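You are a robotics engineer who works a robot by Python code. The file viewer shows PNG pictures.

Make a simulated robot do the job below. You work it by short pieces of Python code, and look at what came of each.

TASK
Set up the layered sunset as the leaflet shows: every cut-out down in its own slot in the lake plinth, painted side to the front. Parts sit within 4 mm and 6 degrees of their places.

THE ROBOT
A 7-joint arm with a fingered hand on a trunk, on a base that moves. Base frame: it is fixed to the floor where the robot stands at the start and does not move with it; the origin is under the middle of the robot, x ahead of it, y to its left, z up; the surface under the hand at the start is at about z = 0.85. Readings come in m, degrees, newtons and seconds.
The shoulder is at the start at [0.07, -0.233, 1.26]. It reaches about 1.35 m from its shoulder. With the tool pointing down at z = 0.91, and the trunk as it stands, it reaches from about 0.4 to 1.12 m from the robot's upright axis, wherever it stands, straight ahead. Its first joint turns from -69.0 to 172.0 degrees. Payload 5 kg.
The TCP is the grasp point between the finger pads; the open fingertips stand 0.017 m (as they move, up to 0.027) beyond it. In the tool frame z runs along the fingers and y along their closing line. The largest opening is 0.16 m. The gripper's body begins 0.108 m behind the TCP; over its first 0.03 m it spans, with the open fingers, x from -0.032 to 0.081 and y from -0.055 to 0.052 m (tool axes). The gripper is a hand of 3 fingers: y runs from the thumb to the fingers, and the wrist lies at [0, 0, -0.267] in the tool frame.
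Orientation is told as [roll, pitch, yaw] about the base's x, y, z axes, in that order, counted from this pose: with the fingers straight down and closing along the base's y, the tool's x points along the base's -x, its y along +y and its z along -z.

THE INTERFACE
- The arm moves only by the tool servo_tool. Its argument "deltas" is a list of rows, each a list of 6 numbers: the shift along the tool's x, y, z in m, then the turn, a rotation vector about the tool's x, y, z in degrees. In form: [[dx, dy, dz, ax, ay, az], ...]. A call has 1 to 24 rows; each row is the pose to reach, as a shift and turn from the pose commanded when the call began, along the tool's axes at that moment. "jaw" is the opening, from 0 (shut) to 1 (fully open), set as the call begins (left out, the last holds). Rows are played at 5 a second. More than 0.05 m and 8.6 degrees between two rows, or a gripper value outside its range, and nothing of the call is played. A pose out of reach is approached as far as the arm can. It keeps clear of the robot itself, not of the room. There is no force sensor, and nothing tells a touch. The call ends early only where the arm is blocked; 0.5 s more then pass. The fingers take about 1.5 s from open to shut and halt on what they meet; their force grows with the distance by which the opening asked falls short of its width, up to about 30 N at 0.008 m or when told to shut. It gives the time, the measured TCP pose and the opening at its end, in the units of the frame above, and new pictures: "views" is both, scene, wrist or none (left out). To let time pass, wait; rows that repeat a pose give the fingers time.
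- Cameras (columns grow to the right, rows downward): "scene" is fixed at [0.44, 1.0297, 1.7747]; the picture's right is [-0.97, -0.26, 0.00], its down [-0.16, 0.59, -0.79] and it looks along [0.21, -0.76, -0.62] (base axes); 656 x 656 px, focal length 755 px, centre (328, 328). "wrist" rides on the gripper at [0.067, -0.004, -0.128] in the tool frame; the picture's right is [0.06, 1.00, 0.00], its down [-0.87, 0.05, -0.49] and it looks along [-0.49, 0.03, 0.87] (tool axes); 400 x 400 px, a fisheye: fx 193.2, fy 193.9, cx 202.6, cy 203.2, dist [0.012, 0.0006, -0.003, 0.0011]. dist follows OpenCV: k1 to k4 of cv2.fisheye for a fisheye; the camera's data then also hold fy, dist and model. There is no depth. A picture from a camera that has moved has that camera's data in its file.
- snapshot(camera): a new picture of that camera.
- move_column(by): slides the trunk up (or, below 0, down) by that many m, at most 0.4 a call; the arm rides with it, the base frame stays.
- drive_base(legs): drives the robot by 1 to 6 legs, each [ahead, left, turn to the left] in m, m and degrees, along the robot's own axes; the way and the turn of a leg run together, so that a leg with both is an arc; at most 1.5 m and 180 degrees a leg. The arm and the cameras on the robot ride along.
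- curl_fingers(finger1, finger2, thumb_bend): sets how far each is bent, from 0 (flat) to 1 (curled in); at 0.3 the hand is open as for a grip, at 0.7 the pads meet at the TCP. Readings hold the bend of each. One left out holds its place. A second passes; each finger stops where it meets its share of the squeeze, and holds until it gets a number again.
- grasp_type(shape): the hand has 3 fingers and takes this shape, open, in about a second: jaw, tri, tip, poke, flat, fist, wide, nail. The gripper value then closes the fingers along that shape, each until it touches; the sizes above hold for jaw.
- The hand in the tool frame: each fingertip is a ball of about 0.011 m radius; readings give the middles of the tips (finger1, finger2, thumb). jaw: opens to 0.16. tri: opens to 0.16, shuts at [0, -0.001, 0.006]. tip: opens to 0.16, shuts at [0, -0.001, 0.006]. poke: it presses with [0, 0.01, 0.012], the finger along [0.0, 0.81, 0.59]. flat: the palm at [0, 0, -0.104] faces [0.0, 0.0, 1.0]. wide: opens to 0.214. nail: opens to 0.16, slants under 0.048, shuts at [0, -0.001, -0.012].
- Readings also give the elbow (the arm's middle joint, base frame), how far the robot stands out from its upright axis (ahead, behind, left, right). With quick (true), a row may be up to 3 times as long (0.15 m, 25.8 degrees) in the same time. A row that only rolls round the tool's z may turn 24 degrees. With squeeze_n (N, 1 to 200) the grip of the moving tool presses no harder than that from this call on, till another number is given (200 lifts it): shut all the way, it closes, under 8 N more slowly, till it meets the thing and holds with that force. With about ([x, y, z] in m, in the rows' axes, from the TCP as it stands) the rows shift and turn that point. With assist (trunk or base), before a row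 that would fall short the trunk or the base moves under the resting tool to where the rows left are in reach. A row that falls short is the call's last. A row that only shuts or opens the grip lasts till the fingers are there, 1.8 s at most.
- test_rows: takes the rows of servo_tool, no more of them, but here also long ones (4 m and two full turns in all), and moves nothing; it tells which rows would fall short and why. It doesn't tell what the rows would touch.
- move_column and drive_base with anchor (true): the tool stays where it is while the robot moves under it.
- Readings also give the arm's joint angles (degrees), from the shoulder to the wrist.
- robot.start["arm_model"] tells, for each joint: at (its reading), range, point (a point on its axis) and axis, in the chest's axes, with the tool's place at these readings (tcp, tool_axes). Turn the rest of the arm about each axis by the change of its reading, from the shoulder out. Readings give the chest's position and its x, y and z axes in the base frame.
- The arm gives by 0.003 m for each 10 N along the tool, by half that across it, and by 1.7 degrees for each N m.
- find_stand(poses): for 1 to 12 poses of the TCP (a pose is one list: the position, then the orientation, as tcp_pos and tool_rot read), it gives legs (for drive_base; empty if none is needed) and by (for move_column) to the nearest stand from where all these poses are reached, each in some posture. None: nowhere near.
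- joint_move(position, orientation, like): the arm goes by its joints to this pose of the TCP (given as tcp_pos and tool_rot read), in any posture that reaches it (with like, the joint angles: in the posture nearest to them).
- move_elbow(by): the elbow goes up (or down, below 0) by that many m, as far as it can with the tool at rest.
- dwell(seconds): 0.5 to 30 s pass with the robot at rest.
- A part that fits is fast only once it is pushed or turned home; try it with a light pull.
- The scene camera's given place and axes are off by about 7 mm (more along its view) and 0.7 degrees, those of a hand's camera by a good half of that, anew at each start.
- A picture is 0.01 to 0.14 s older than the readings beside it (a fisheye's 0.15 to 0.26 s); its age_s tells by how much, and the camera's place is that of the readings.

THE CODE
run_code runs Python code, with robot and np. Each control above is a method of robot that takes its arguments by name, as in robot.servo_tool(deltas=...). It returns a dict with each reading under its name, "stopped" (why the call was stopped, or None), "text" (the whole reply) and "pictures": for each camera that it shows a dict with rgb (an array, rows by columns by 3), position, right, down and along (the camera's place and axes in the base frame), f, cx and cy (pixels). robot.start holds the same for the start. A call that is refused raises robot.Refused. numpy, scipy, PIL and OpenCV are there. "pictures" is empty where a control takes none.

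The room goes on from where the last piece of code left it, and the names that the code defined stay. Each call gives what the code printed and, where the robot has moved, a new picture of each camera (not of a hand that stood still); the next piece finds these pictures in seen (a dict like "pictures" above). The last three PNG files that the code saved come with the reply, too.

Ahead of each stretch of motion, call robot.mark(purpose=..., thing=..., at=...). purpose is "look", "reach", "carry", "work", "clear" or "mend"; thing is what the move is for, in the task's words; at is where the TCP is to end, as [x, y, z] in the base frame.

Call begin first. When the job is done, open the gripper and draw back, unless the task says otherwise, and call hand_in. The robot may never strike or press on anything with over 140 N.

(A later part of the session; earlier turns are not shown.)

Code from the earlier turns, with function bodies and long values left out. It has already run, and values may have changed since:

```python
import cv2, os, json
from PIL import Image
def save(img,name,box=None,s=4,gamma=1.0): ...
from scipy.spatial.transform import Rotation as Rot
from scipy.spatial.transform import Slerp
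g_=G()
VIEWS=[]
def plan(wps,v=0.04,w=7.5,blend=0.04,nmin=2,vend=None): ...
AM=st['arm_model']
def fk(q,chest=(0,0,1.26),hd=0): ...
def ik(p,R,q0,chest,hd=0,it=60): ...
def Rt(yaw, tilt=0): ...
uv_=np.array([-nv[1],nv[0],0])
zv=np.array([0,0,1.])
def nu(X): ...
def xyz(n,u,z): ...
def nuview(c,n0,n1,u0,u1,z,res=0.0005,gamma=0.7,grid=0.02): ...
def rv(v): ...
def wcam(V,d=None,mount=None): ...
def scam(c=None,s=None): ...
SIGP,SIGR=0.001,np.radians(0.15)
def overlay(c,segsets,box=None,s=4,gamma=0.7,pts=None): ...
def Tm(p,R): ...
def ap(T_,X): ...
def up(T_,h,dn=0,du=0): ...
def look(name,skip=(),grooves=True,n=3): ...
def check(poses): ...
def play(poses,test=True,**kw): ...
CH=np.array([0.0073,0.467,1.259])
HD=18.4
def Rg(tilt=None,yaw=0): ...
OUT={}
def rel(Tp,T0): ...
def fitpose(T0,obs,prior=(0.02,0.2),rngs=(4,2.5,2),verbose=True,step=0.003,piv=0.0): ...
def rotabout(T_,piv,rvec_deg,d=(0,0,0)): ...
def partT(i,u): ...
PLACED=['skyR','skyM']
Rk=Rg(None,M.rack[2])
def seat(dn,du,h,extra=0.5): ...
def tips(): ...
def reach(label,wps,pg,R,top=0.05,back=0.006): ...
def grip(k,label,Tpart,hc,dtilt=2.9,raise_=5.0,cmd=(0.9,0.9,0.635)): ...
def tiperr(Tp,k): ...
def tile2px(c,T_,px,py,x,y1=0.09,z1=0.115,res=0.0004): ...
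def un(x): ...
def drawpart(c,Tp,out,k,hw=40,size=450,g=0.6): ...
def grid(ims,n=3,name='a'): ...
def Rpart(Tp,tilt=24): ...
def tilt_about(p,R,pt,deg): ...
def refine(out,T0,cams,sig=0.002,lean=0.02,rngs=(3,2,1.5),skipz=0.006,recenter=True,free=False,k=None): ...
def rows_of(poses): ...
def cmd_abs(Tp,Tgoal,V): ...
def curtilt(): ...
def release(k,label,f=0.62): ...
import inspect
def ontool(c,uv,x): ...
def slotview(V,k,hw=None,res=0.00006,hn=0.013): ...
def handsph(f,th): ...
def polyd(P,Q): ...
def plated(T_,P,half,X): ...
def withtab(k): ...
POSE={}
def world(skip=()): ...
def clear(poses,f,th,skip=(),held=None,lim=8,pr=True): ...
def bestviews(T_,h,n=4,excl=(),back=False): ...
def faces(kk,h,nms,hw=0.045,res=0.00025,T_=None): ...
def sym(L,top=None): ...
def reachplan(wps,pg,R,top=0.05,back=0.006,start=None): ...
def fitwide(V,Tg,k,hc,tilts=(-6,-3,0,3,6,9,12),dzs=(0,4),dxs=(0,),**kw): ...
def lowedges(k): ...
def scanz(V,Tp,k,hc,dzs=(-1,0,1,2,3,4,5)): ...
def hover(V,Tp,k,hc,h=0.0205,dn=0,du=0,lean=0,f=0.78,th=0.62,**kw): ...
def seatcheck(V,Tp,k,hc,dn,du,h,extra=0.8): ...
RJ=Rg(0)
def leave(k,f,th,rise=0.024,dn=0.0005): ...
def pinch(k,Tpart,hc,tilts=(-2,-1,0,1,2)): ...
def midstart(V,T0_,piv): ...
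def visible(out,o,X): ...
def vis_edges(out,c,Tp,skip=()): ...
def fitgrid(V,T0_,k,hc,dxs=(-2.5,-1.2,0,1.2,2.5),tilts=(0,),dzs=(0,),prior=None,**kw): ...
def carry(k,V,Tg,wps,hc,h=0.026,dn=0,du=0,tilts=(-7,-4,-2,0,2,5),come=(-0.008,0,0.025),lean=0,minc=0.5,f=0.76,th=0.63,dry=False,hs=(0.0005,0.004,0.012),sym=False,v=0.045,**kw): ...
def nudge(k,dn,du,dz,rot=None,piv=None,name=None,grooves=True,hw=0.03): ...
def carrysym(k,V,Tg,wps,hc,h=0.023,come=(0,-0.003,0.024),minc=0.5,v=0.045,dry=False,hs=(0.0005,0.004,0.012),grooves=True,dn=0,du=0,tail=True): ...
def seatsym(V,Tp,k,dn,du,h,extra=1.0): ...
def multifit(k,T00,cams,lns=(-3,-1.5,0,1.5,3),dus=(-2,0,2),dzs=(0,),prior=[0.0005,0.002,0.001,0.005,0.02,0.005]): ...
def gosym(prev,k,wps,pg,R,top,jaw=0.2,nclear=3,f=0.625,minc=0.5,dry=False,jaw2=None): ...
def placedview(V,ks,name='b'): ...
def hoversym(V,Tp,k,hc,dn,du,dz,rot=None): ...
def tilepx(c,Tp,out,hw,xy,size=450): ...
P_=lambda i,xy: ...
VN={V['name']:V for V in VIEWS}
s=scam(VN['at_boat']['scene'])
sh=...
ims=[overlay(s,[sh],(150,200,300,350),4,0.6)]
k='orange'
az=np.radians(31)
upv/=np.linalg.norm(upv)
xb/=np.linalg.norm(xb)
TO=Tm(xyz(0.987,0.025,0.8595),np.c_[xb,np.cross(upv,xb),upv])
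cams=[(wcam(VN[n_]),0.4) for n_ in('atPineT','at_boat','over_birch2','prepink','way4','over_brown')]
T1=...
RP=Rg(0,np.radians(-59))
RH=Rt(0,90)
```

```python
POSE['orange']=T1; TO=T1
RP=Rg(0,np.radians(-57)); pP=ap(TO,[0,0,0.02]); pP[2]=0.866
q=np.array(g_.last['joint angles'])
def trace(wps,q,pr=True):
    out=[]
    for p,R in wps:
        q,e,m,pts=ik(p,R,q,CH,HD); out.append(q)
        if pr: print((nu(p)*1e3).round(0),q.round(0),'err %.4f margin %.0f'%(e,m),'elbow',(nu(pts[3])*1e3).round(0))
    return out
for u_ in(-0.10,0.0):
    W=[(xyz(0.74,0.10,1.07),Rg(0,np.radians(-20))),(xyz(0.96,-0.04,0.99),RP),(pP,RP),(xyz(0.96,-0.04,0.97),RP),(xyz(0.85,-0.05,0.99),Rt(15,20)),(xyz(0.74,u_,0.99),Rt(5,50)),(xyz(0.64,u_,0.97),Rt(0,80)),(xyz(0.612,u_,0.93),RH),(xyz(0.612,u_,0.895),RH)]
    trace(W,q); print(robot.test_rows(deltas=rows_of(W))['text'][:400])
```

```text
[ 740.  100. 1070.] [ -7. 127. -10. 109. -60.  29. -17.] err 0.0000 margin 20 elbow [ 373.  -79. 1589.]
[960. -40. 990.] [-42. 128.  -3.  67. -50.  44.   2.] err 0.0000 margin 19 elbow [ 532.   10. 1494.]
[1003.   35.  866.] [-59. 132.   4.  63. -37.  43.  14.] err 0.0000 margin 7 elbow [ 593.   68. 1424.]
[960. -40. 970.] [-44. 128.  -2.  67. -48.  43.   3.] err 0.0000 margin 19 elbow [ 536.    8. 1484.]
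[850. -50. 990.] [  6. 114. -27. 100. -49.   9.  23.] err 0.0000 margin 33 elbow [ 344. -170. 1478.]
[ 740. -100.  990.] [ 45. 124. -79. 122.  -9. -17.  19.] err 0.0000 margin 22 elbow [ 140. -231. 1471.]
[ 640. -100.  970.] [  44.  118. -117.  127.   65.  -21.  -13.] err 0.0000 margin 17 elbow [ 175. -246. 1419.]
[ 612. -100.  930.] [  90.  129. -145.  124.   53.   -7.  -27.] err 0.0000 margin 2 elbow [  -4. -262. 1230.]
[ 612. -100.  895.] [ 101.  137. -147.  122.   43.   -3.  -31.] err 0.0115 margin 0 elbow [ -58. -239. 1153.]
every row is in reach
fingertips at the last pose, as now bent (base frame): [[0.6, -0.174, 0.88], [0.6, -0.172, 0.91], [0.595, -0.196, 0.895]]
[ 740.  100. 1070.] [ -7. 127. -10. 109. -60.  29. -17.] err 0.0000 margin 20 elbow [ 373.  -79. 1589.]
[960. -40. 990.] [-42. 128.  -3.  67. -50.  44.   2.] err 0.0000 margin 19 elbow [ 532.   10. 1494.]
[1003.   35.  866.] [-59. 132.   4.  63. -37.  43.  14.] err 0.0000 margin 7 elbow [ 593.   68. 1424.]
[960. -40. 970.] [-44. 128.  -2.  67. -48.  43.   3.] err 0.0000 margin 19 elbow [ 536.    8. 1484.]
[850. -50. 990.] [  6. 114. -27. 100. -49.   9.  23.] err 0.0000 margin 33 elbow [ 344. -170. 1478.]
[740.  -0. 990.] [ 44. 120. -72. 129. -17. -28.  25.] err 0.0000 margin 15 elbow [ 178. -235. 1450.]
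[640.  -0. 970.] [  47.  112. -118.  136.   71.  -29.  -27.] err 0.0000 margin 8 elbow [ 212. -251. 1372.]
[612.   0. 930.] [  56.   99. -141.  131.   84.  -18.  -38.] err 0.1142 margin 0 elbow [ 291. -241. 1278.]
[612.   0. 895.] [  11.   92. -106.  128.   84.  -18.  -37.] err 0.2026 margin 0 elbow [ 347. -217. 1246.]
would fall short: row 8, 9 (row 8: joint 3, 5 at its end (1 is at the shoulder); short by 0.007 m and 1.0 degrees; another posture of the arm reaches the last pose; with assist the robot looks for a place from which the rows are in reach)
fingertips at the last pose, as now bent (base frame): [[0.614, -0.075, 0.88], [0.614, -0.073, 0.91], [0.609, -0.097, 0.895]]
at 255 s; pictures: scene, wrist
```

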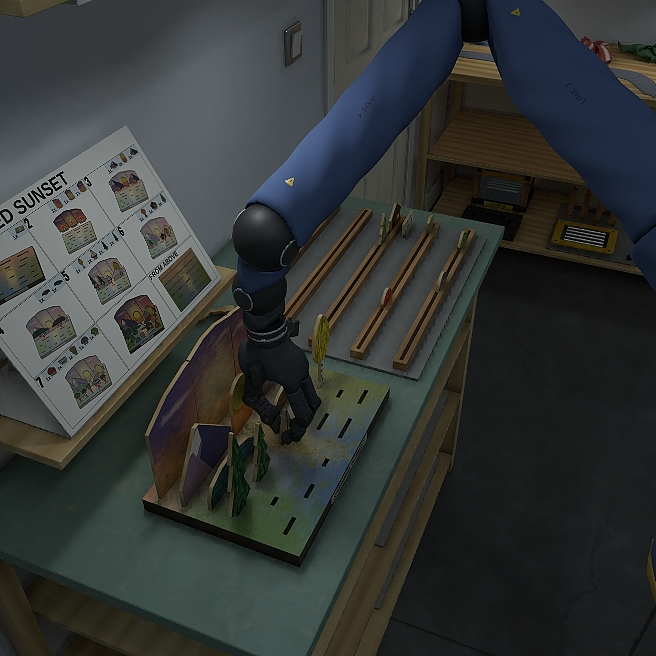

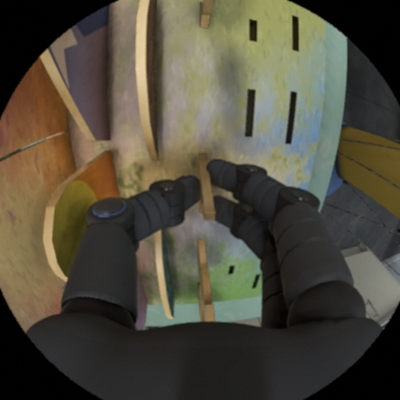

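```python
def trace2(wps,q,ch,hd,n=6):
    res=[]; 
    for (p0,R0_),(p1,R1) in zip(wps[:-1],wps[1:]):
        sl=Slerp([0,1],Rot.from_matrix([R0_,R1]))
        for t in np.arange(1,n+1)/n:
            q,e,m,pts=ik(p0+(p1-p0)*t,sl(t).as_matrix(),q,ch,hd,it=25); res.append((q,e,m,pts[3]))
    return res
qs=np.array([6,114,-27,100,-49,9,23.])
for dn,du,dz,dh in((0,0,0,0),(0,0,-0.15,0),(0,0,0.1,0),(-0.15,0,0,0),(-0.15,-0.2,0,0),(-0.25,-0.24,0,0),(-0.25,-0.24,0,-18),(-0.2,-0.15,-0.1,0),(-0.25,-0.1,-0.1,0)):
    for u_ in(-0.29,-0.1,0.02):
        ch=np.array(CH)+xyz(dn,du,dz)
        W=[(xyz(0.8,-0.05,0.99),Rt(15,20)),(xyz(0.74,u_,0.99),Rt(5,50)),(xyz(0.64,u_,0.97),Rt(0,80)),(xyz(0.612,u_,0.93),RH),(xyz(0.612,u_,0.895),RH)]
        r=trace2(W,qs,ch,HD+dh); print((dn,du,dz,dh),u_,r[-1][0].round(0),'maxerr %.3f margin %.0f'%(max(x[1] for x in r[3:]),min(x[2] for x in r[3:])),(nu(r[-1][3])*1e3).round(0))
```

```text
(0, 0, 0, 0) -0.29 [  97.  137. -139.  102.   39.   11.  -14.] maxerr 0.000 margin 8 [ -64. -242. 1183.]
(0, 0, 0, 0) -0.1 [ 101.  136. -147.  122.   44.   -3.  -31.] maxerr 0.012 margin 0 [ -57. -239. 1153.]
(0, 0, 0, 0) 0.02 [  1.  91. -96. 129.  84. -18. -41.] maxerr 0.208 margin 0 [ 350. -215. 1233.]
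(0, 0, -0.15, 0) -0.29 [  63.  131. -124.  110.   57.   -0.    1.] maxerr 0.000 margin 2 [  19. -249. 1250.]
(0, 0, -0.15, 0) -0.1 [  61.  127. -125.  131.   63.  -14.  -20.] maxerr 0.000 margin 7 [  58. -256. 1241.]
(0, 0, -0.15, 0) 0.02 [  74.  121. -134.  142.   67.  -22.  -38.] maxerr 0.019 margin 0 [  87. -271. 1162.]
(0, 0, 0.1, 0) -0.29 [-34.  87. -74.  83.  84. -27.   5.] maxerr 0.196 margin 0 [ 327. -223. 1305.]
(0, 0, 0.1, 0) -0.1 [-44.  85. -52. 107.  84. -20. -22.] maxerr 0.203 margin 0 [ 321. -225. 1294.]
(0, 0, 0.1, 0) 0.02 [-35.  -1.  49. 122. -16.   1. -64.] maxerr 0.152 margin 0 [-157.  141.  884.]
(-0.15, 0, 0, 0) -0.29 [  21.   99. -106.   87.   80.  -22.   13.] maxerr 0.000 margin 4 [ 176. -225. 1309.]
(-0.15, 0, 0, 0) -0.1 [  26.   98. -102.  108.   80.  -27.  -11.] maxerr 0.000 margin 4 [ 180. -224. 1296.]
(-0.15, 0, 0, 0) 0.02 [ 15.  92. -86. 117.  84. -32. -27.] maxerr 0.001 margin 0 [ 209. -211. 1250.]
(-0.15, -0.2, 0, 0) -0.29 [  26.   98. -101.  109.   80.  -27.  -13.] maxerr 0.000 margin 4 [ 182. -423. 1294.]
(-0.15, -0.2, 0, 0) -0.1 [-25.  85. -38. 122.  82. -34. -40.] maxerr 0.008 margin 0 [ 196. -412. 1182.]
(-0.15, -0.2, 0, 0) 0.02 [-26.  29.   8. 128.  30. -26. -71.] maxerr 0.000 margin 11 [ -84. -239.  806.]
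(-0.25, -0.24, 0, 0) -0.29 [ 13.  94. -77. 103.  68. -31.  -9.] maxerr 0.000 margin 16 [ 110. -451. 1268.]
(-0.25, -0.24, 0, 0) -0.1 [-23.  71. -17. 115.  56. -34. -40.] maxerr 0.000 margin 18 [  50. -442. 1070.]
(-0.25, -0.24, 0, 0) 0.02 [ -66.  119.   35.  141.   84.    7. -116.] maxerr 0.994 margin 0 [ 316. -256. 1354.]
(-0.25, -0.24, 0, -18) -0.29 [-66. 123.   3. 100.  75. -43.  -1.] maxerr 0.143 margin 0 [ 150. -415. 1353.]
(-0.25, -0.24, 0, -18) -0.1 [-66. 132.  18. 111.  84. -55. -30.] maxerr 0.273 margin 0 [ 209. -346. 1386.]
(-0.25, -0.24, 0, -18) 0.02 [ -66.  138.   43.  134.   84.   11. -125.] maxerr 1.068 margin 0 [ 249. -280. 1416.]
(-0.2, -0.15, -0.1, 0) -0.29 [ 34. 108. -98. 108.  64. -25.  -2.] maxerr 0.000 margin 20 [  73. -385. 1273.]
(-0.2, -0.15, -0.1, 0) -0.1 [ 32.  99. -88. 123.  69. -38. -24.] maxerr 0.000 margin 15 [ 129. -374. 1206.]
(-0.2, -0.15, -0.1, 0) 0.02 [ -1.  87. -47. 128.  75. -45. -44.] maxerr 0.000 margin 9 [ 173. -351. 1105.]
(-0.25, -0.1, -0.1, 0) -0.29 [ 27. 106. -90.  99.  60. -23.   7.] maxerr 0.000 margin 24 [  48. -327. 1270.]
(-0.25, -0.1, -0.1, 0) -0.1 [ 26. 101. -81. 115.  61. -36. -13.] maxerr 0.000 margin 23 [  79. -321. 1226.]
(-0.25, -0.1, -0.1, 0) 0.02 [ 18.  92. -66. 121.  65. -44. -28.] maxerr 0.000 margin 19 [ 120. -306. 1155.]
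at 255 s; pictures: none, as the robot has not moved
```

```python
print([(V['name'],(V['d'][:3]*1e3).round(1).tolist()) for V in VIEWS[:4]],SIGP,SIGR)
for dn,du,dz,dh in((-0.25,-0.1,0,0),(-0.22,-0.08,0,0),(-0.3,-0.12,0,0),(-0.22,-0.08,-0.08,0),(0,0,-0.2,0)):
    ch=np.array(CH)+xyz(dn,du,dz)
    for u_ in(-0.29,-0.1):
        W=[(xyz(0.8,-0.05,0.99),Rt(15,20)),(xyz(0.74,u_,0.99),Rt(5,50)),(xyz(0.64,u_,0.97),Rt(0,80)),(xyz(0.612,u_,0.93),RH),(xyz(0.612,u_,0.895),RH)]
        r=trace2(W,qs,ch,HD+dh); print((dn,du,dz,dh),u_,r[-1][0].round(0),'maxerr %.3f margin %.0f'%(max(x[1] for x in r[3:]),min(x[2] for x in r[3:])),(nu(r[-1][3])*1e3).round(0))
    for nm,p,R in(('cabin',xyz(0.757,-0.41,0.9),Rk),('fence0',xyz(0.74,-0.405,0.9),RJ),('gb',xyz(0.624,0.469,0.9),RJ),('fenceP',xyz(0.61,0.254,0.9),Rg(32))):
        q_,e,m,pts=ik(p,R,qs,ch,HD); print('    ',nm,q_.round(0),'%.3f %.0f'%(e,m))
ims=[]
for nm in('hover_birch','in_pineT','way2','at_pineM','atBrown','held_teal'):
    a=nuview(wcam(VN[nm]),-1.0,0.6,-0.6,1.0,0.0,0.003,0.6,0.2); ims.append(a)
grid(ims,3,'a')
```

```text
[('start', [-0.1, -0.8, 1.0]), ('way1', [-1.1, -0.8, 1.0]), ('way2', [0.2, 1.4, 2.3]), ('prepink', [0.2, 0.7, 0.1])] 0.001 0.002617993877991494
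(-0.25, -0.1, 0, 0) -0.29 [ 13.  97. -84.  91.  68. -25.   7.] maxerr 0.000 margin 16 [  99. -315. 1294.]
(-0.25, -0.1, 0, 0) -0.1 [ 10.  92. -71. 107.  69. -34. -15.] maxerr 0.000 margin 15 [ 116. -307. 1247.]
     cabin [-45. 110.  -8.  51. -20.  36. -60.] 0.000 21
     fence0 [-66. 120. -13.  27.   1.  71. -34.] 0.109 0
     gb [-65. 147.  41.  84. -56.  25. -12.] 0.029 0
     fenceP [-49. 130.  22. 115. -44. -22. -11.] 0.000 17
(-0.22, -0.08, 0, 0) -0.29 [ 16.  98. -91.  91.  72. -24.   7.] maxerr 0.000 margin 12 [ 122. -298. 1302.]
(-0.22, -0.08, 0, 0) -0.1 [ 14.  93. -79. 108.  73. -32. -15.] maxerr 0.000 margin 11 [ 139. -291. 1262.]
     cabin [-36. 107. -12.  53. -26.  33. -67.] 0.000 30
     fence0 [-66. 120. -18.  32.  -1.  68. -36.] 0.039 0
     gb [-62. 147.  38.  91. -54.  23.  -9.] 0.007 0
     fenceP [-46. 127.  20. 119. -44. -24. -11.] 0.000 20
(-0.3, -0.12, 0, 0) -0.29 [  9.  95. -74.  88.  62. -25.   7.] maxerr 0.000 margin 22 [  60. -331. 1276.]
(-0.3, -0.12, 0, 0) -0.1 [  5.  89. -59. 103.  61. -34. -14.] maxerr 0.000 margin 23 [  73. -322. 1220.]
     cabin [-60. 115.  -5.  43.  -9.  42. -47.] 0.000 6
     fence0 [-66. 120.  -8.  19.   0.  76. -33.] 0.273 0
     gb [-66. 147.  42.  74. -58.  29. -16.] 0.079 0
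     fenceP [-52. 132.  25. 108. -43. -18. -13.] 0.000 14
(-0.22, -0.08, -0.08, 0) -0.29 [ 29. 106. -96.  98.  64. -22.   7.] maxerr 0.000 margin 20 [  73. -310. 1283.]
(-0.22, -0.08, -0.08, 0) -0.1 [ 29. 101. -88. 115.  66. -33. -14.] maxerr 0.000 margin 18 [ 102. -305. 1244.]
     cabin [-26. 111. -19.  54. -31.  36. -68.] 0.000 36
     fence0 [-60. 122. -26.  34.  -1.  72. -37.] 0.000 6
     gb [-56. 147.  39.  91. -58.  28. -10.] 0.005 0
     fenceP [-37. 126.  21. 121. -51. -18. -11.] 0.000 21
(0, 0, -0.2, 0) -0.29 [  56.  133. -118.  112.   57.   -1.    4.] maxerr 0.016 margin 0 [  21. -235. 1249.]
(0, 0, -0.2, 0) -0.1 [  55.  130. -117.  134.   61.  -15.  -16.] maxerr 0.000 margin 2 [  46. -241. 1241.]
     cabin [ 22. 124. -62.  75. -33.  37. -75.] 0.000 23
     fence0 [-12. 125. -51.  61. -42.  58. -79.] 0.000 22
     gb [-32. 138.  37. 124. -61.  28.   6.] 0.000 9
     fenceP [  5. 126.  -1. 144. -60. -10.  -1.] 0.052 0
at 255 s; pictures: a.png
```

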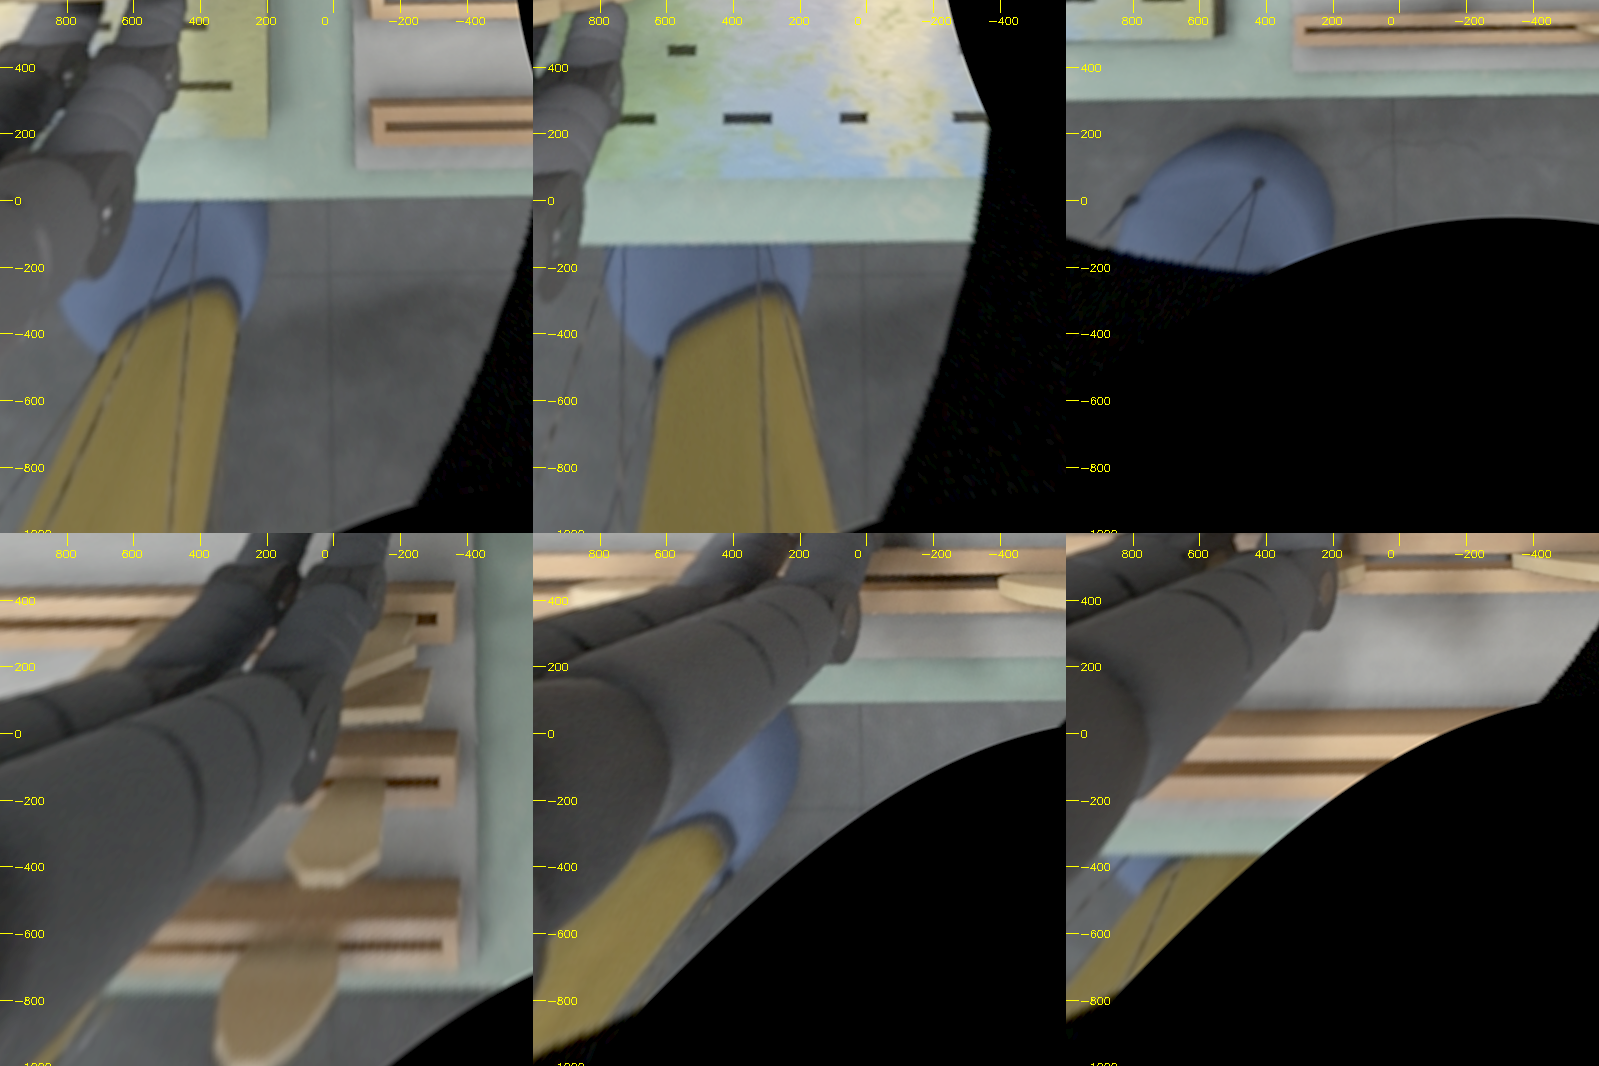

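```python
TASKS=[('cabin',xyz(0.757,-0.41,0.9),Rk),('fence',xyz(0.73,-0.405,0.89),Rg(15)),('reeds',xyz(0.685,-0.41,0.9),RJ),('gbP',xyz(0.624,0.469,0.9),RJ),('pSP',xyz(0.65,0.437,0.91),Rg(20)),('fenceP',xyz(0.61,0.254,0.9),Rg(32)),('rbP',xyz(0.61,0.172,0.9),Rg(32))]
res=[]
for dn in(-0.14,-0.2,-0.26):
  for du in(-0.16,-0.08):
    for dh in(0,10,20):
      for dz in(0,-0.08):
        ch=np.array(CH)+xyz(dn,du,dz); ms=[]
        for u_ in(-0.1,):
            W=[(xyz(0.8,-0.05,0.99),Rt(15,20)),(xyz(0.74,u_,0.99),Rt(5,50)),(xyz(0.64,u_,0.97),Rt(0,80)),(xyz(0.612,u_,0.895),RH)]
            r=trace2(W,qs,ch,HD+dh,n=3); ms.append(r[-1][2]-1000*r[-1][1])
        for nm,p,R in TASKS:
            q_,e,m,pts=ik(p,R,qs if nu(p)[1]<0 else [-40,130,25,115,-50,0,-10],ch,HD+dh,it=40); ms.append(m-1000*e)
        res.append((min(ms),(dn,du,dz,dh),np.round(ms)))
res.sort(key=lambda r:-r[0])
for r in res[:12]: print(round(r[0],1),r[1],r[2])
```

```text
14.6 (-0.26, -0.08, -0.08, 20) [15. 38. 39. 33. 17. 23. 22. 23.]
11.3 (-0.2, -0.08, -0.08, 20) [11. 31. 32. 34. 19. 23. 14. 15.]
10.2 (-0.26, -0.16, -0.08, 20) [10. 32. 33. 34. 13. 17. 22. 22.]
9.9 (-0.2, -0.08, -0.08, 10) [10. 34. 34. 33. 10. 14. 17. 17.]
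9.2 (-0.14, -0.08, -0.08, 10) [13. 30. 30. 30. 11. 14.  9. 10.]
8.9 (-0.2, -0.16, -0.08, 20) [ 9. 27. 28. 29. 14. 17. 14. 14.]
7.9 (-0.26, -0.08, -0.08, 10) [14. 39. 38. 27.  8. 13. 25. 25.]
6.4 (-0.14, -0.08, -0.08, 20) [ 8. 25. 26. 28. 20. 21.  6.  8.]
5.4 (-0.14, -0.16, -0.08, 10) [ 5. 27. 27. 26.  6.  8. 10.  9.]
5.1 (-0.14, -0.16, -0.08, 20) [ 5. 22. 22. 24. 15. 17.  7.  6.]
4.5 (-0.2, -0.16, -0.08, 10) [ 5. 31. 31. 29.  4.  8. 18. 17.]
4.5 (-0.26, -0.08, 0, 10) [ 4. 43. 36. 17.  8. 13. 26. 27.]
at 255 s; pictures: none, as the robot has not moved
```

```python
ppre=xyz(0.965,-0.045,0.965)
pl=[(g_.p,g_.R)]+plan([(g_.p+xyz(-0.002,0,0.075),Rg(-3)),(xyz(0.70,0.27,1.05),RJ),(xyz(0.725,0.12,1.075),Rg(0,np.radians(-12))),(xyz(0.88,-0.04,1.02),Rg(0,np.radians(-48))),(ppre,RP)],v=0.046,blend=0.03)
c_=clear(pl,0.66,0.66); c2=clear([(ppre,RP)],0.5,0.3,lim=30); print(len(pl),check(pl))
if min([v[0] for v in c_.values()]+[9])>0:
    robot.mark(purpose='clear',thing='sailing boat',at=pl[3][0].tolist()); play(pl[:4],jaw=0.1,quiet=True)
    robot.mark(purpose='reach',thing='orange tree',at=pP.tolist()); play(pl[4:])
    r=robot.grasp_type(shape='nail'); g_.last=r; print(r['text'])
    V=look('preOrange',skip=PLACED); placedview(V,['boat'])
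```

```text
clear f0.66 th0.66 {'sun': (1.6, 'th middle', '0/160'), 'boat': (2.9, 'f2 distal', '0/160')}
clear f0.50 th0.30 {}
17 (True, 'every row is in reach')
t 259.7 tcp [0.9509, -0.1755, 0.9649] [0.1, 0.0, 25.1] err mm [ 1.6  3.4 -0.1] [0.09 0.04 0.1 ] w 0.016 q [-42.8, 125.3, 2.0, 66.8, -54.7, 40.1, -1.6]
clock: 260.6
tcp_pos: [0.9504, -0.1762, 0.9644]
tool_rot: [0.0, -0.1, 25.1]
gripper_width: 0.16
shape: nail
bend: [0.31, 0.31, 0.32]
fingertips: [[0.0155, 0.0888, 0.0069], [-0.0149, 0.0893, 0.0067], [-0.0006, -0.0887, 0.0056]]
joint angles: [-42.8, 125.2, 2.1, 66.9, -54.6, 39.9, -1.6]
elbow: [0.5243, -0.0812, 1.472]
trunk travel left (down, up): [-0.651, 0.289]
robot x, y, heading: [0.0042, 0.474, 18.3]
stands out: [0.736, 0.28, 0.28, 1.022]
chest position: [0.0117, 0.4666, 1.2605]
chest axes: [[0.9482, 0.3177, -0.0037], [-0.3177, 0.9482, 0.0066], [0.0056, -0.0051, 1.0]]
  (frames: 12)
preOrange feat 78 slots 0 rms 0.59 | vs cmd: vis [ 0.8  2.1 -0.7] [ 0.12 -0.26  0.02] read [ 0.7  2.8 -0.6] sd [0.34 0.47 0.55]
at 261 s; pictures: scene, wrist, b.png
```

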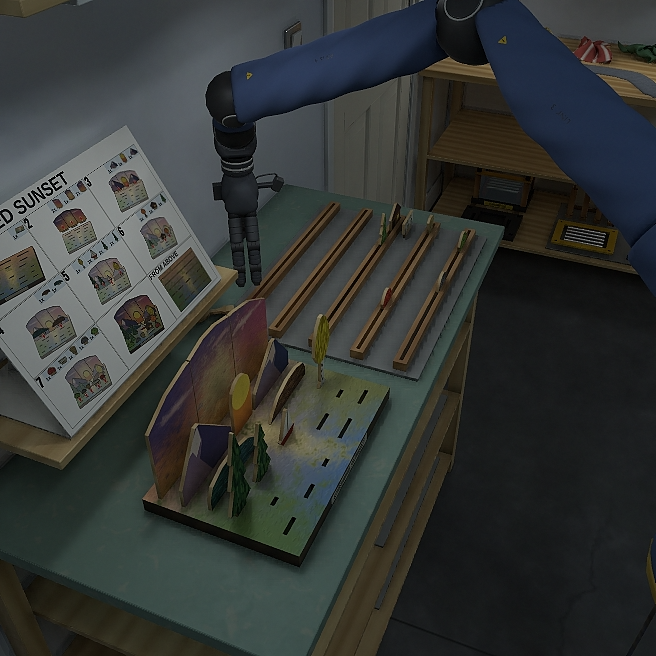

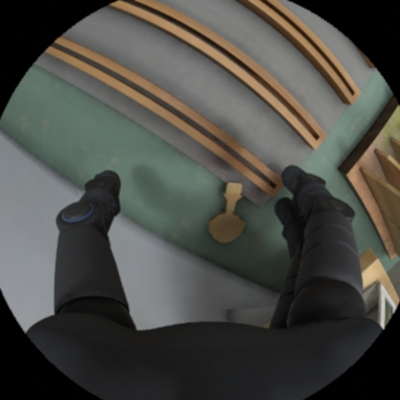

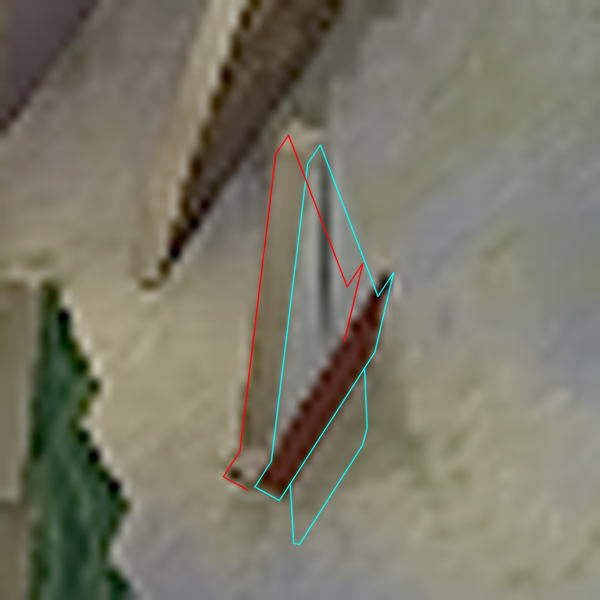

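```python
T2,E=fitpose(TO,[(c,vis_edges(OUT[k],c,TO),s) for c,s in [(wcam(V),0.3)]+cams[:3]+cams[4:]],prior=[0.002,0.002,0.002,0.03,0.03,0.03],rngs=(2.5,1.5,1.5),piv=0.04)
print(rel(T2,TO),(nu(ap(T2,[0,0,0.02]))*1e3).round(1))
p1=xyz(1.008,0.022,0.893)
pl=[(g_.p,g_.R)]+plan([(xyz(1.0,-0.02,0.915),RP),(p1,RP)],v=0.03,blend=0.02)
c_=clear(pl,0.62,0.62,lim=15); clear([(xyz(1.0033,0.0352,z),RP) for z in(0.893,0.86)],0.62,0.62,lim=15)
if min([v[0] for v in c_.values()]+[9])>3:
    r=play(pl[1:],jaw=0.16); print(r['text'])
    V=look('preOrange2',skip=PLACED); grid([drawpart(wcam(V),T2,OUT[k],k,70,900),drawpart(scam(V['scene']),T2,OUT[k],k,50,900)],2)
```

```text
fit n [48, 32, 64, 69, 58, 63] med 1.15 shift [ 0.2 -0.6 -0.1] [ 0.06 -0.06  0.28]
(array([ 0.22, -0.57, -0.11]), array([ 0.06, -0.06,  0.28])) [1002.9   35.6  858. ]
clear f0.62 th0.62 {'orange': (14.5, 'f1 distal', '31/31')}
clear f0.62 th0.62 {'rail4': (4.0, 'f1 middle', '9/9'), 'mat': (-12.2, 'f1 distal', '9/9'), 'shelf': (2.8, 'palm', '0/9'), 'orange': (-3.7, 'f2 distal', '9/9')}
t 262.3 tcp [1.0027, -0.1168, 0.8931] [0.0, 0.1, 25.1] err mm [1.4 1.7 0.1] [-0.04  0.09  0.1 ] w 0.0636 q [-56.1, 128.5, 10.0, 62.5, -49.0, 40.2, 5.1]
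clock: 262.3
tcp_pos: [1.0027, -0.1168, 0.8931]
tool_rot: [0.0, 0.1, 25.1]
gripper_width: 0.0636
shape: nail
bend: [0.62, 0.62, 0.51]
fingertips: [[0.0148, 0.0328, -0.0102], [-0.0146, 0.0325, -0.01], [0.0002, -0.05, 0.0053]]
joint angles: [-56.1, 128.5, 10.0, 62.5, -49.0, 40.2, 5.1]
elbow: [0.5838, -0.0363, 1.426]
joints allow a turn about the tool's z of: [180.0, -230.0]
trunk travel left (down, up): [-0.651, 0.289]
robot x, y, heading: [0.0042, 0.474, 18.3]
stands out: [0.806, 0.28, 0.28, 0.969]
chest position: [0.0129, 0.468, 1.2591]
chest axes: [[0.9482, 0.3177, -0.0042], [-0.3177, 0.9482, 0.0064], [0.006, -0.0048, 1.0]]
  (frames: 12)
preOrange2 feat 23 slots 0 rms 0.39 | vs cmd: vis [ 1.2  0.9 -0.2] [-0.1   0.1   0.06] read [1.2 1.9 0.1] sd [0.18 0.39 0.6 ]
at 263 s; pictures: scene, wrist, a.png
```

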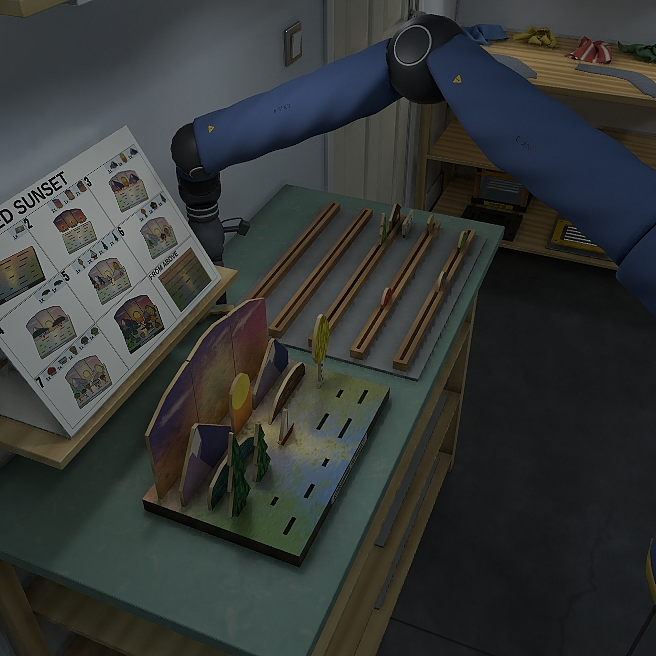

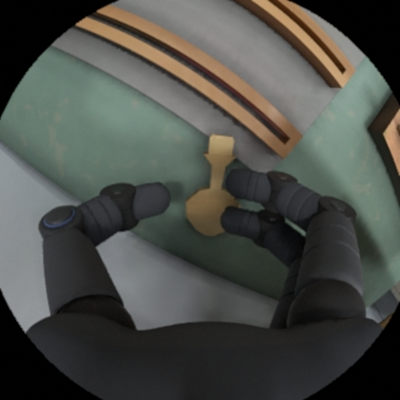

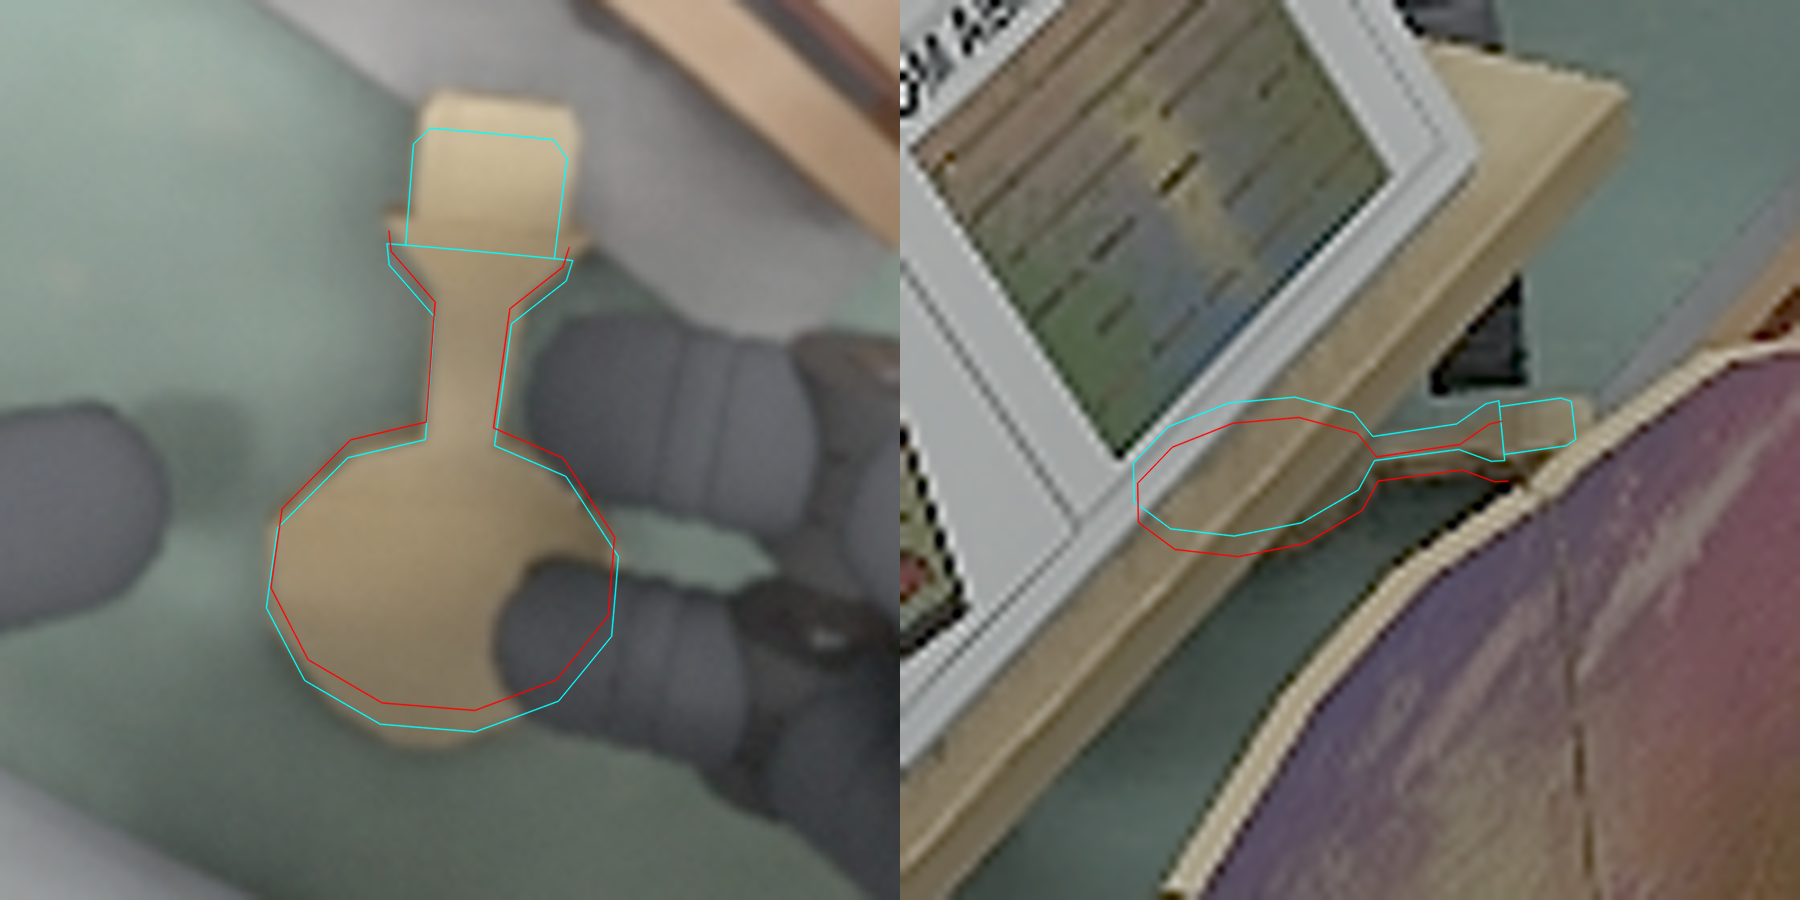

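```python
r=robot.snapshot(camera='wrist'); print(r['text'][:900]); print(r.keys())
save(r['pictures']['wrist']['rgb'],'a.png',(30,90,370,300),4.5,0.6)
```

```text
taken
dict_keys(['stopped', 'text', 'taken', 'pictures'])
at 263 s; pictures: a.png
```

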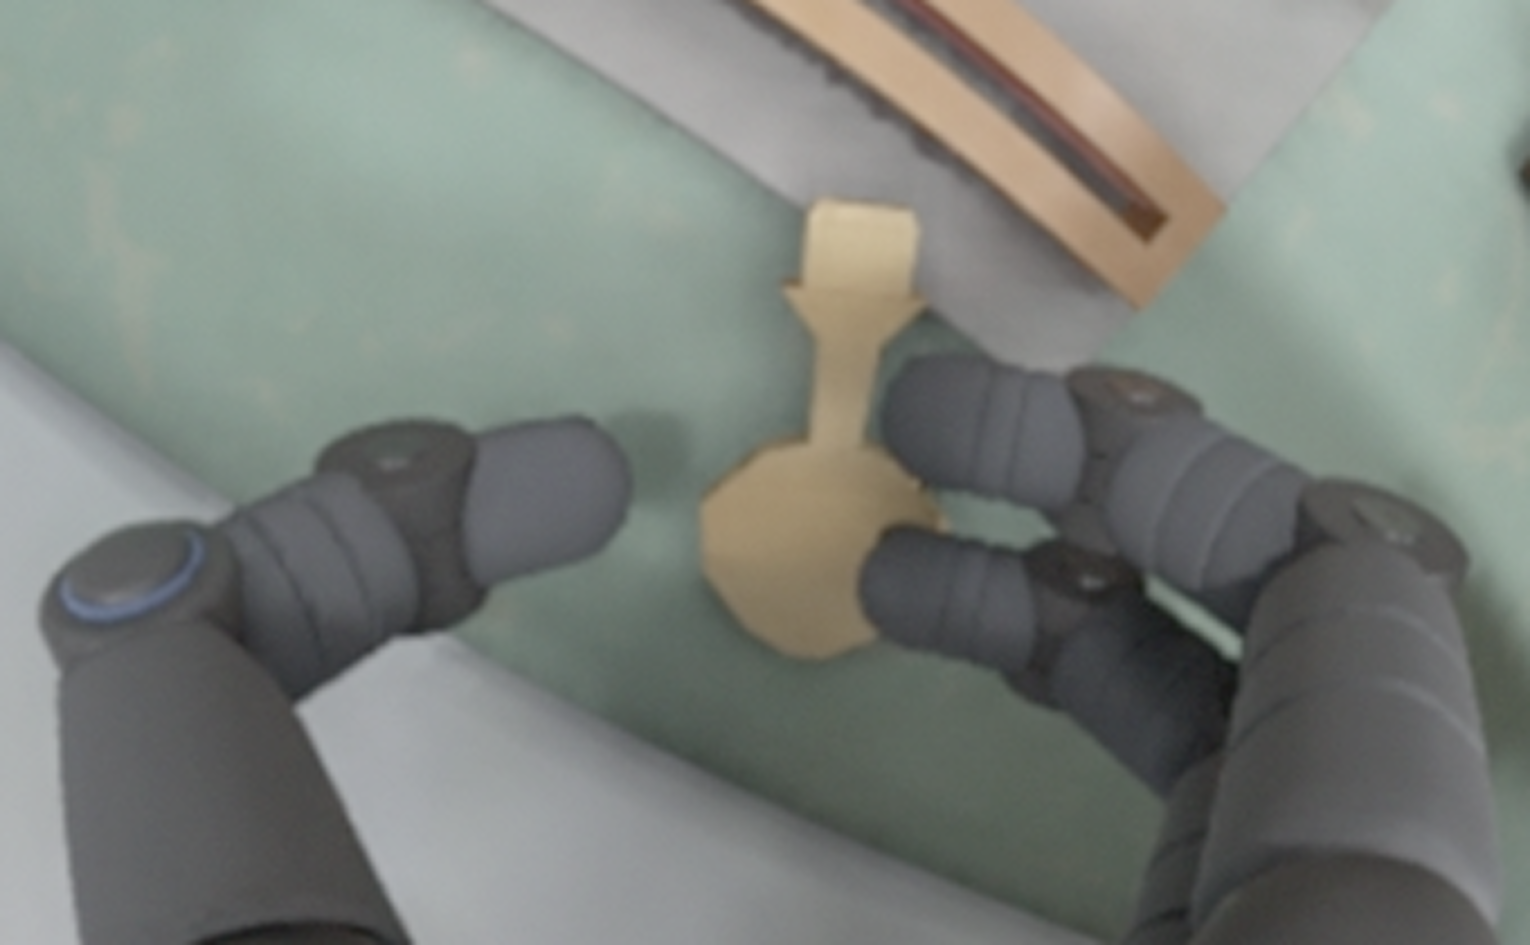

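```python
VN={V_['name']:V_ for V_ in VIEWS}
Image.fromarray(faces(k,85,['preOrange2','preOrange','at_boat','atPineT','over_birch2'],hw=0.04,res=0.0002,T_=up(T2,0))[...]).save('a.png')
ims=[nuview(wcam(VN[nm]),0.95,1.07,-0.01,0.11,z,0.0002,0.7,0.01) for nm,z in(('preOrange2',0.857),('preOrange',0.857),('atPineT',0.857))]
grid(ims,3,'b')
```

```text
at 263 s; pictures: a.png, b.png
```

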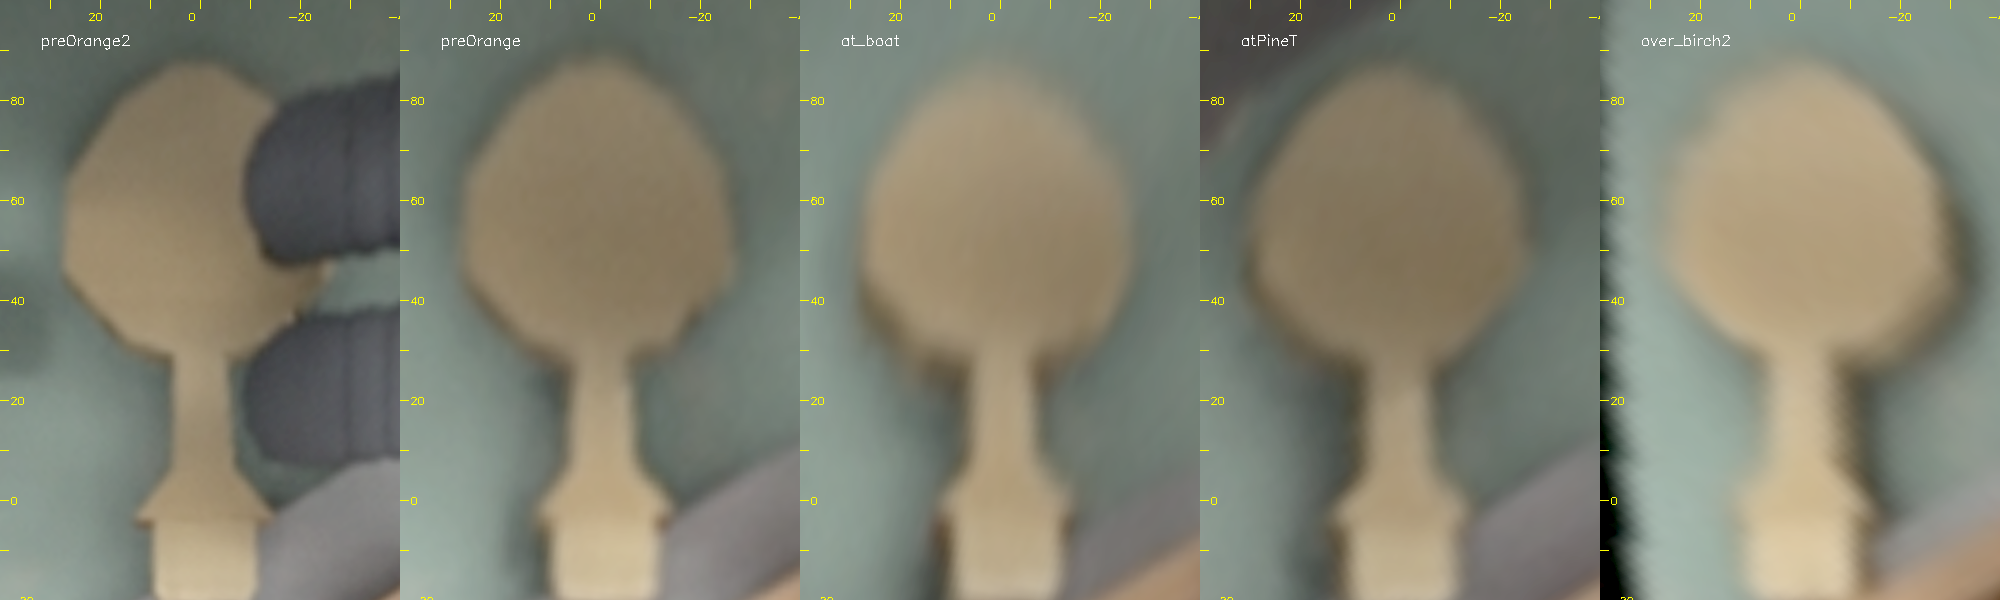

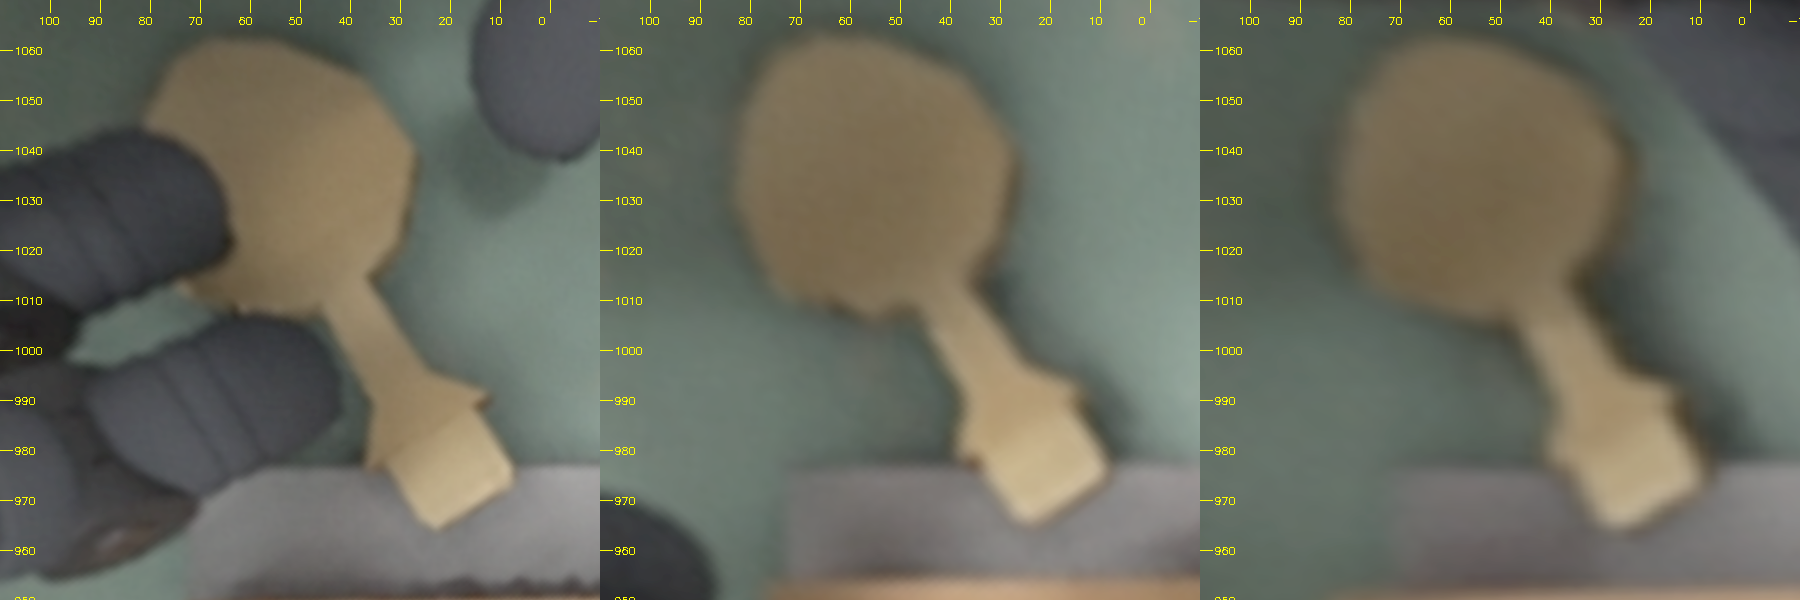

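```python
OUT[k]=sym([(13,0),(6.5,10),(5.5,33.5),(14.5,36),(27.3,50),(26,67),(16,83.5),(5,91)])
TO=rotabout(T2,0,[-0.8,0,0],(0,-0.8,-3.5))
VN={V_['name']:V_ for V_ in VIEWS}; cams=[(wcam(VN[n_]),s_) for n_,s_ in(('preOrange2',0.25),('preOrange',0.35),('atPineT',0.5),('at_boat',0.5),('over_birch2',0.5),('over_brown',0.6))]
TO2,E=fitpose(TO,[(c,vis_edges(OUT[k],c,TO),s) for c,s in cams],prior=[0.002,0.002,0.002,0.02,0.02,0.02],rngs=(2,1.5,1.5),piv=0.04); print(rel(TO2,TO))
TO=TO2; POSE[k]=TO; print([(nu(ap(TO,[0,0,h]))*1e3).round(1) for h in(-0.016,0,0.021,0.036,0.091)],nu(TO[:3,2]),nu(TO[:3,1]))
RN=rv(uv_*np.radians(6))@Rg(0,np.radians(-62)); print(nu(RN[:,2]),nu(RN[:,0]))
pc=ap(TO,[0,-0.0065,0.0215]); pc[2]=0.8545+0.011       # middle of the ball centres
pN=pc-RN@np.array([0,-0.001,-0.011]); print(nu(pN))
ph=pN+0.014*zv
r=play(plan([(ph,RN)],v=0.012,w=3),jaw=0.185); print(r['text'])
V=look('overOrange',skip=PLACED); grid([drawpart(wcam(V),TO,OUT[k],k,110,1000)],1)
```

```text
fit n [19, 44, 32, 62, 62, 62] med 0.53 shift [-0.1  0.1 -0.3] [ 0.01 -1.27 -0.63]
(array([ 0.74,  0.12, -0.24]), array([ 0.01, -1.27, -0.63]))
[array([969.3,  14.6, 861. ]), array([982.8,  23.2, 859.9]), array([1000.4,   34.4,  858.4]), array([1013. ,   42.5,  857.3]), array([1059.3,   72. ,  853.4])] [ 0.8413273   0.53578059 -0.07146708] [ 0.53393811 -0.84435687 -0.04440238]
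[-1.04528463e-01 -8.90490945e-19 -9.94521895e-01] [-0.87811071 -0.46947156  0.09229316]
[0.99576293 0.0410884  0.85460933]
t 264.2 tcp [0.992, -0.0986, 0.8711] [2.7, 5.2, 20.2] err mm [ 0.2 -0.7  2.5] [-0.08 -0.13  0.08] w 0.0283 q [-62.1, 131.5, 11.2, 58.3, -51.4, 46.5, 9.0]
clock: 264.2
tcp_pos: [0.992, -0.0986, 0.8711]
tool_rot: [2.7, 5.2, 20.2]
gripper_width: 0.0283
shape: nail
bend: [0.68, 0.67, 0.53]
fingertips: [[0.0149, 0.0245, -0.0114], [-0.0149, 0.025, -0.011], [-0.0003, -0.0269, -0.0124]]
joint angles: [-62.1, 131.5, 11.2, 58.3, -51.4, 46.5, 9.0]
elbow: [0.6097, -0.0084, 1.4044]
joints allow a turn about the tool's z of: [170.0, -230.0]
trunk travel left (down, up): [-0.651, 0.289]
robot x, y, heading: [0.0041, 0.4739, 18.3]
stands out: [0.83, 0.28, 0.28, 0.947]
chest position: [0.0089, 0.4674, 1.2589]
chest axes: [[0.9484, 0.317, -0.0024], [-0.317, 0.9484, 0.0053], [0.004, -0.0043, 1.0]]
  (frames: 12)
overOrange feat 18 slots 0 rms 0.46 | vs cmd: vis [ 1.5 -2.2  0.2] [-0.09 -0.13  0.4 ] read [ 0.3 -0.7  2.5] sd [0.21 0.38 0.64]
at 264 s; pictures: scene, wrist, a.png
```

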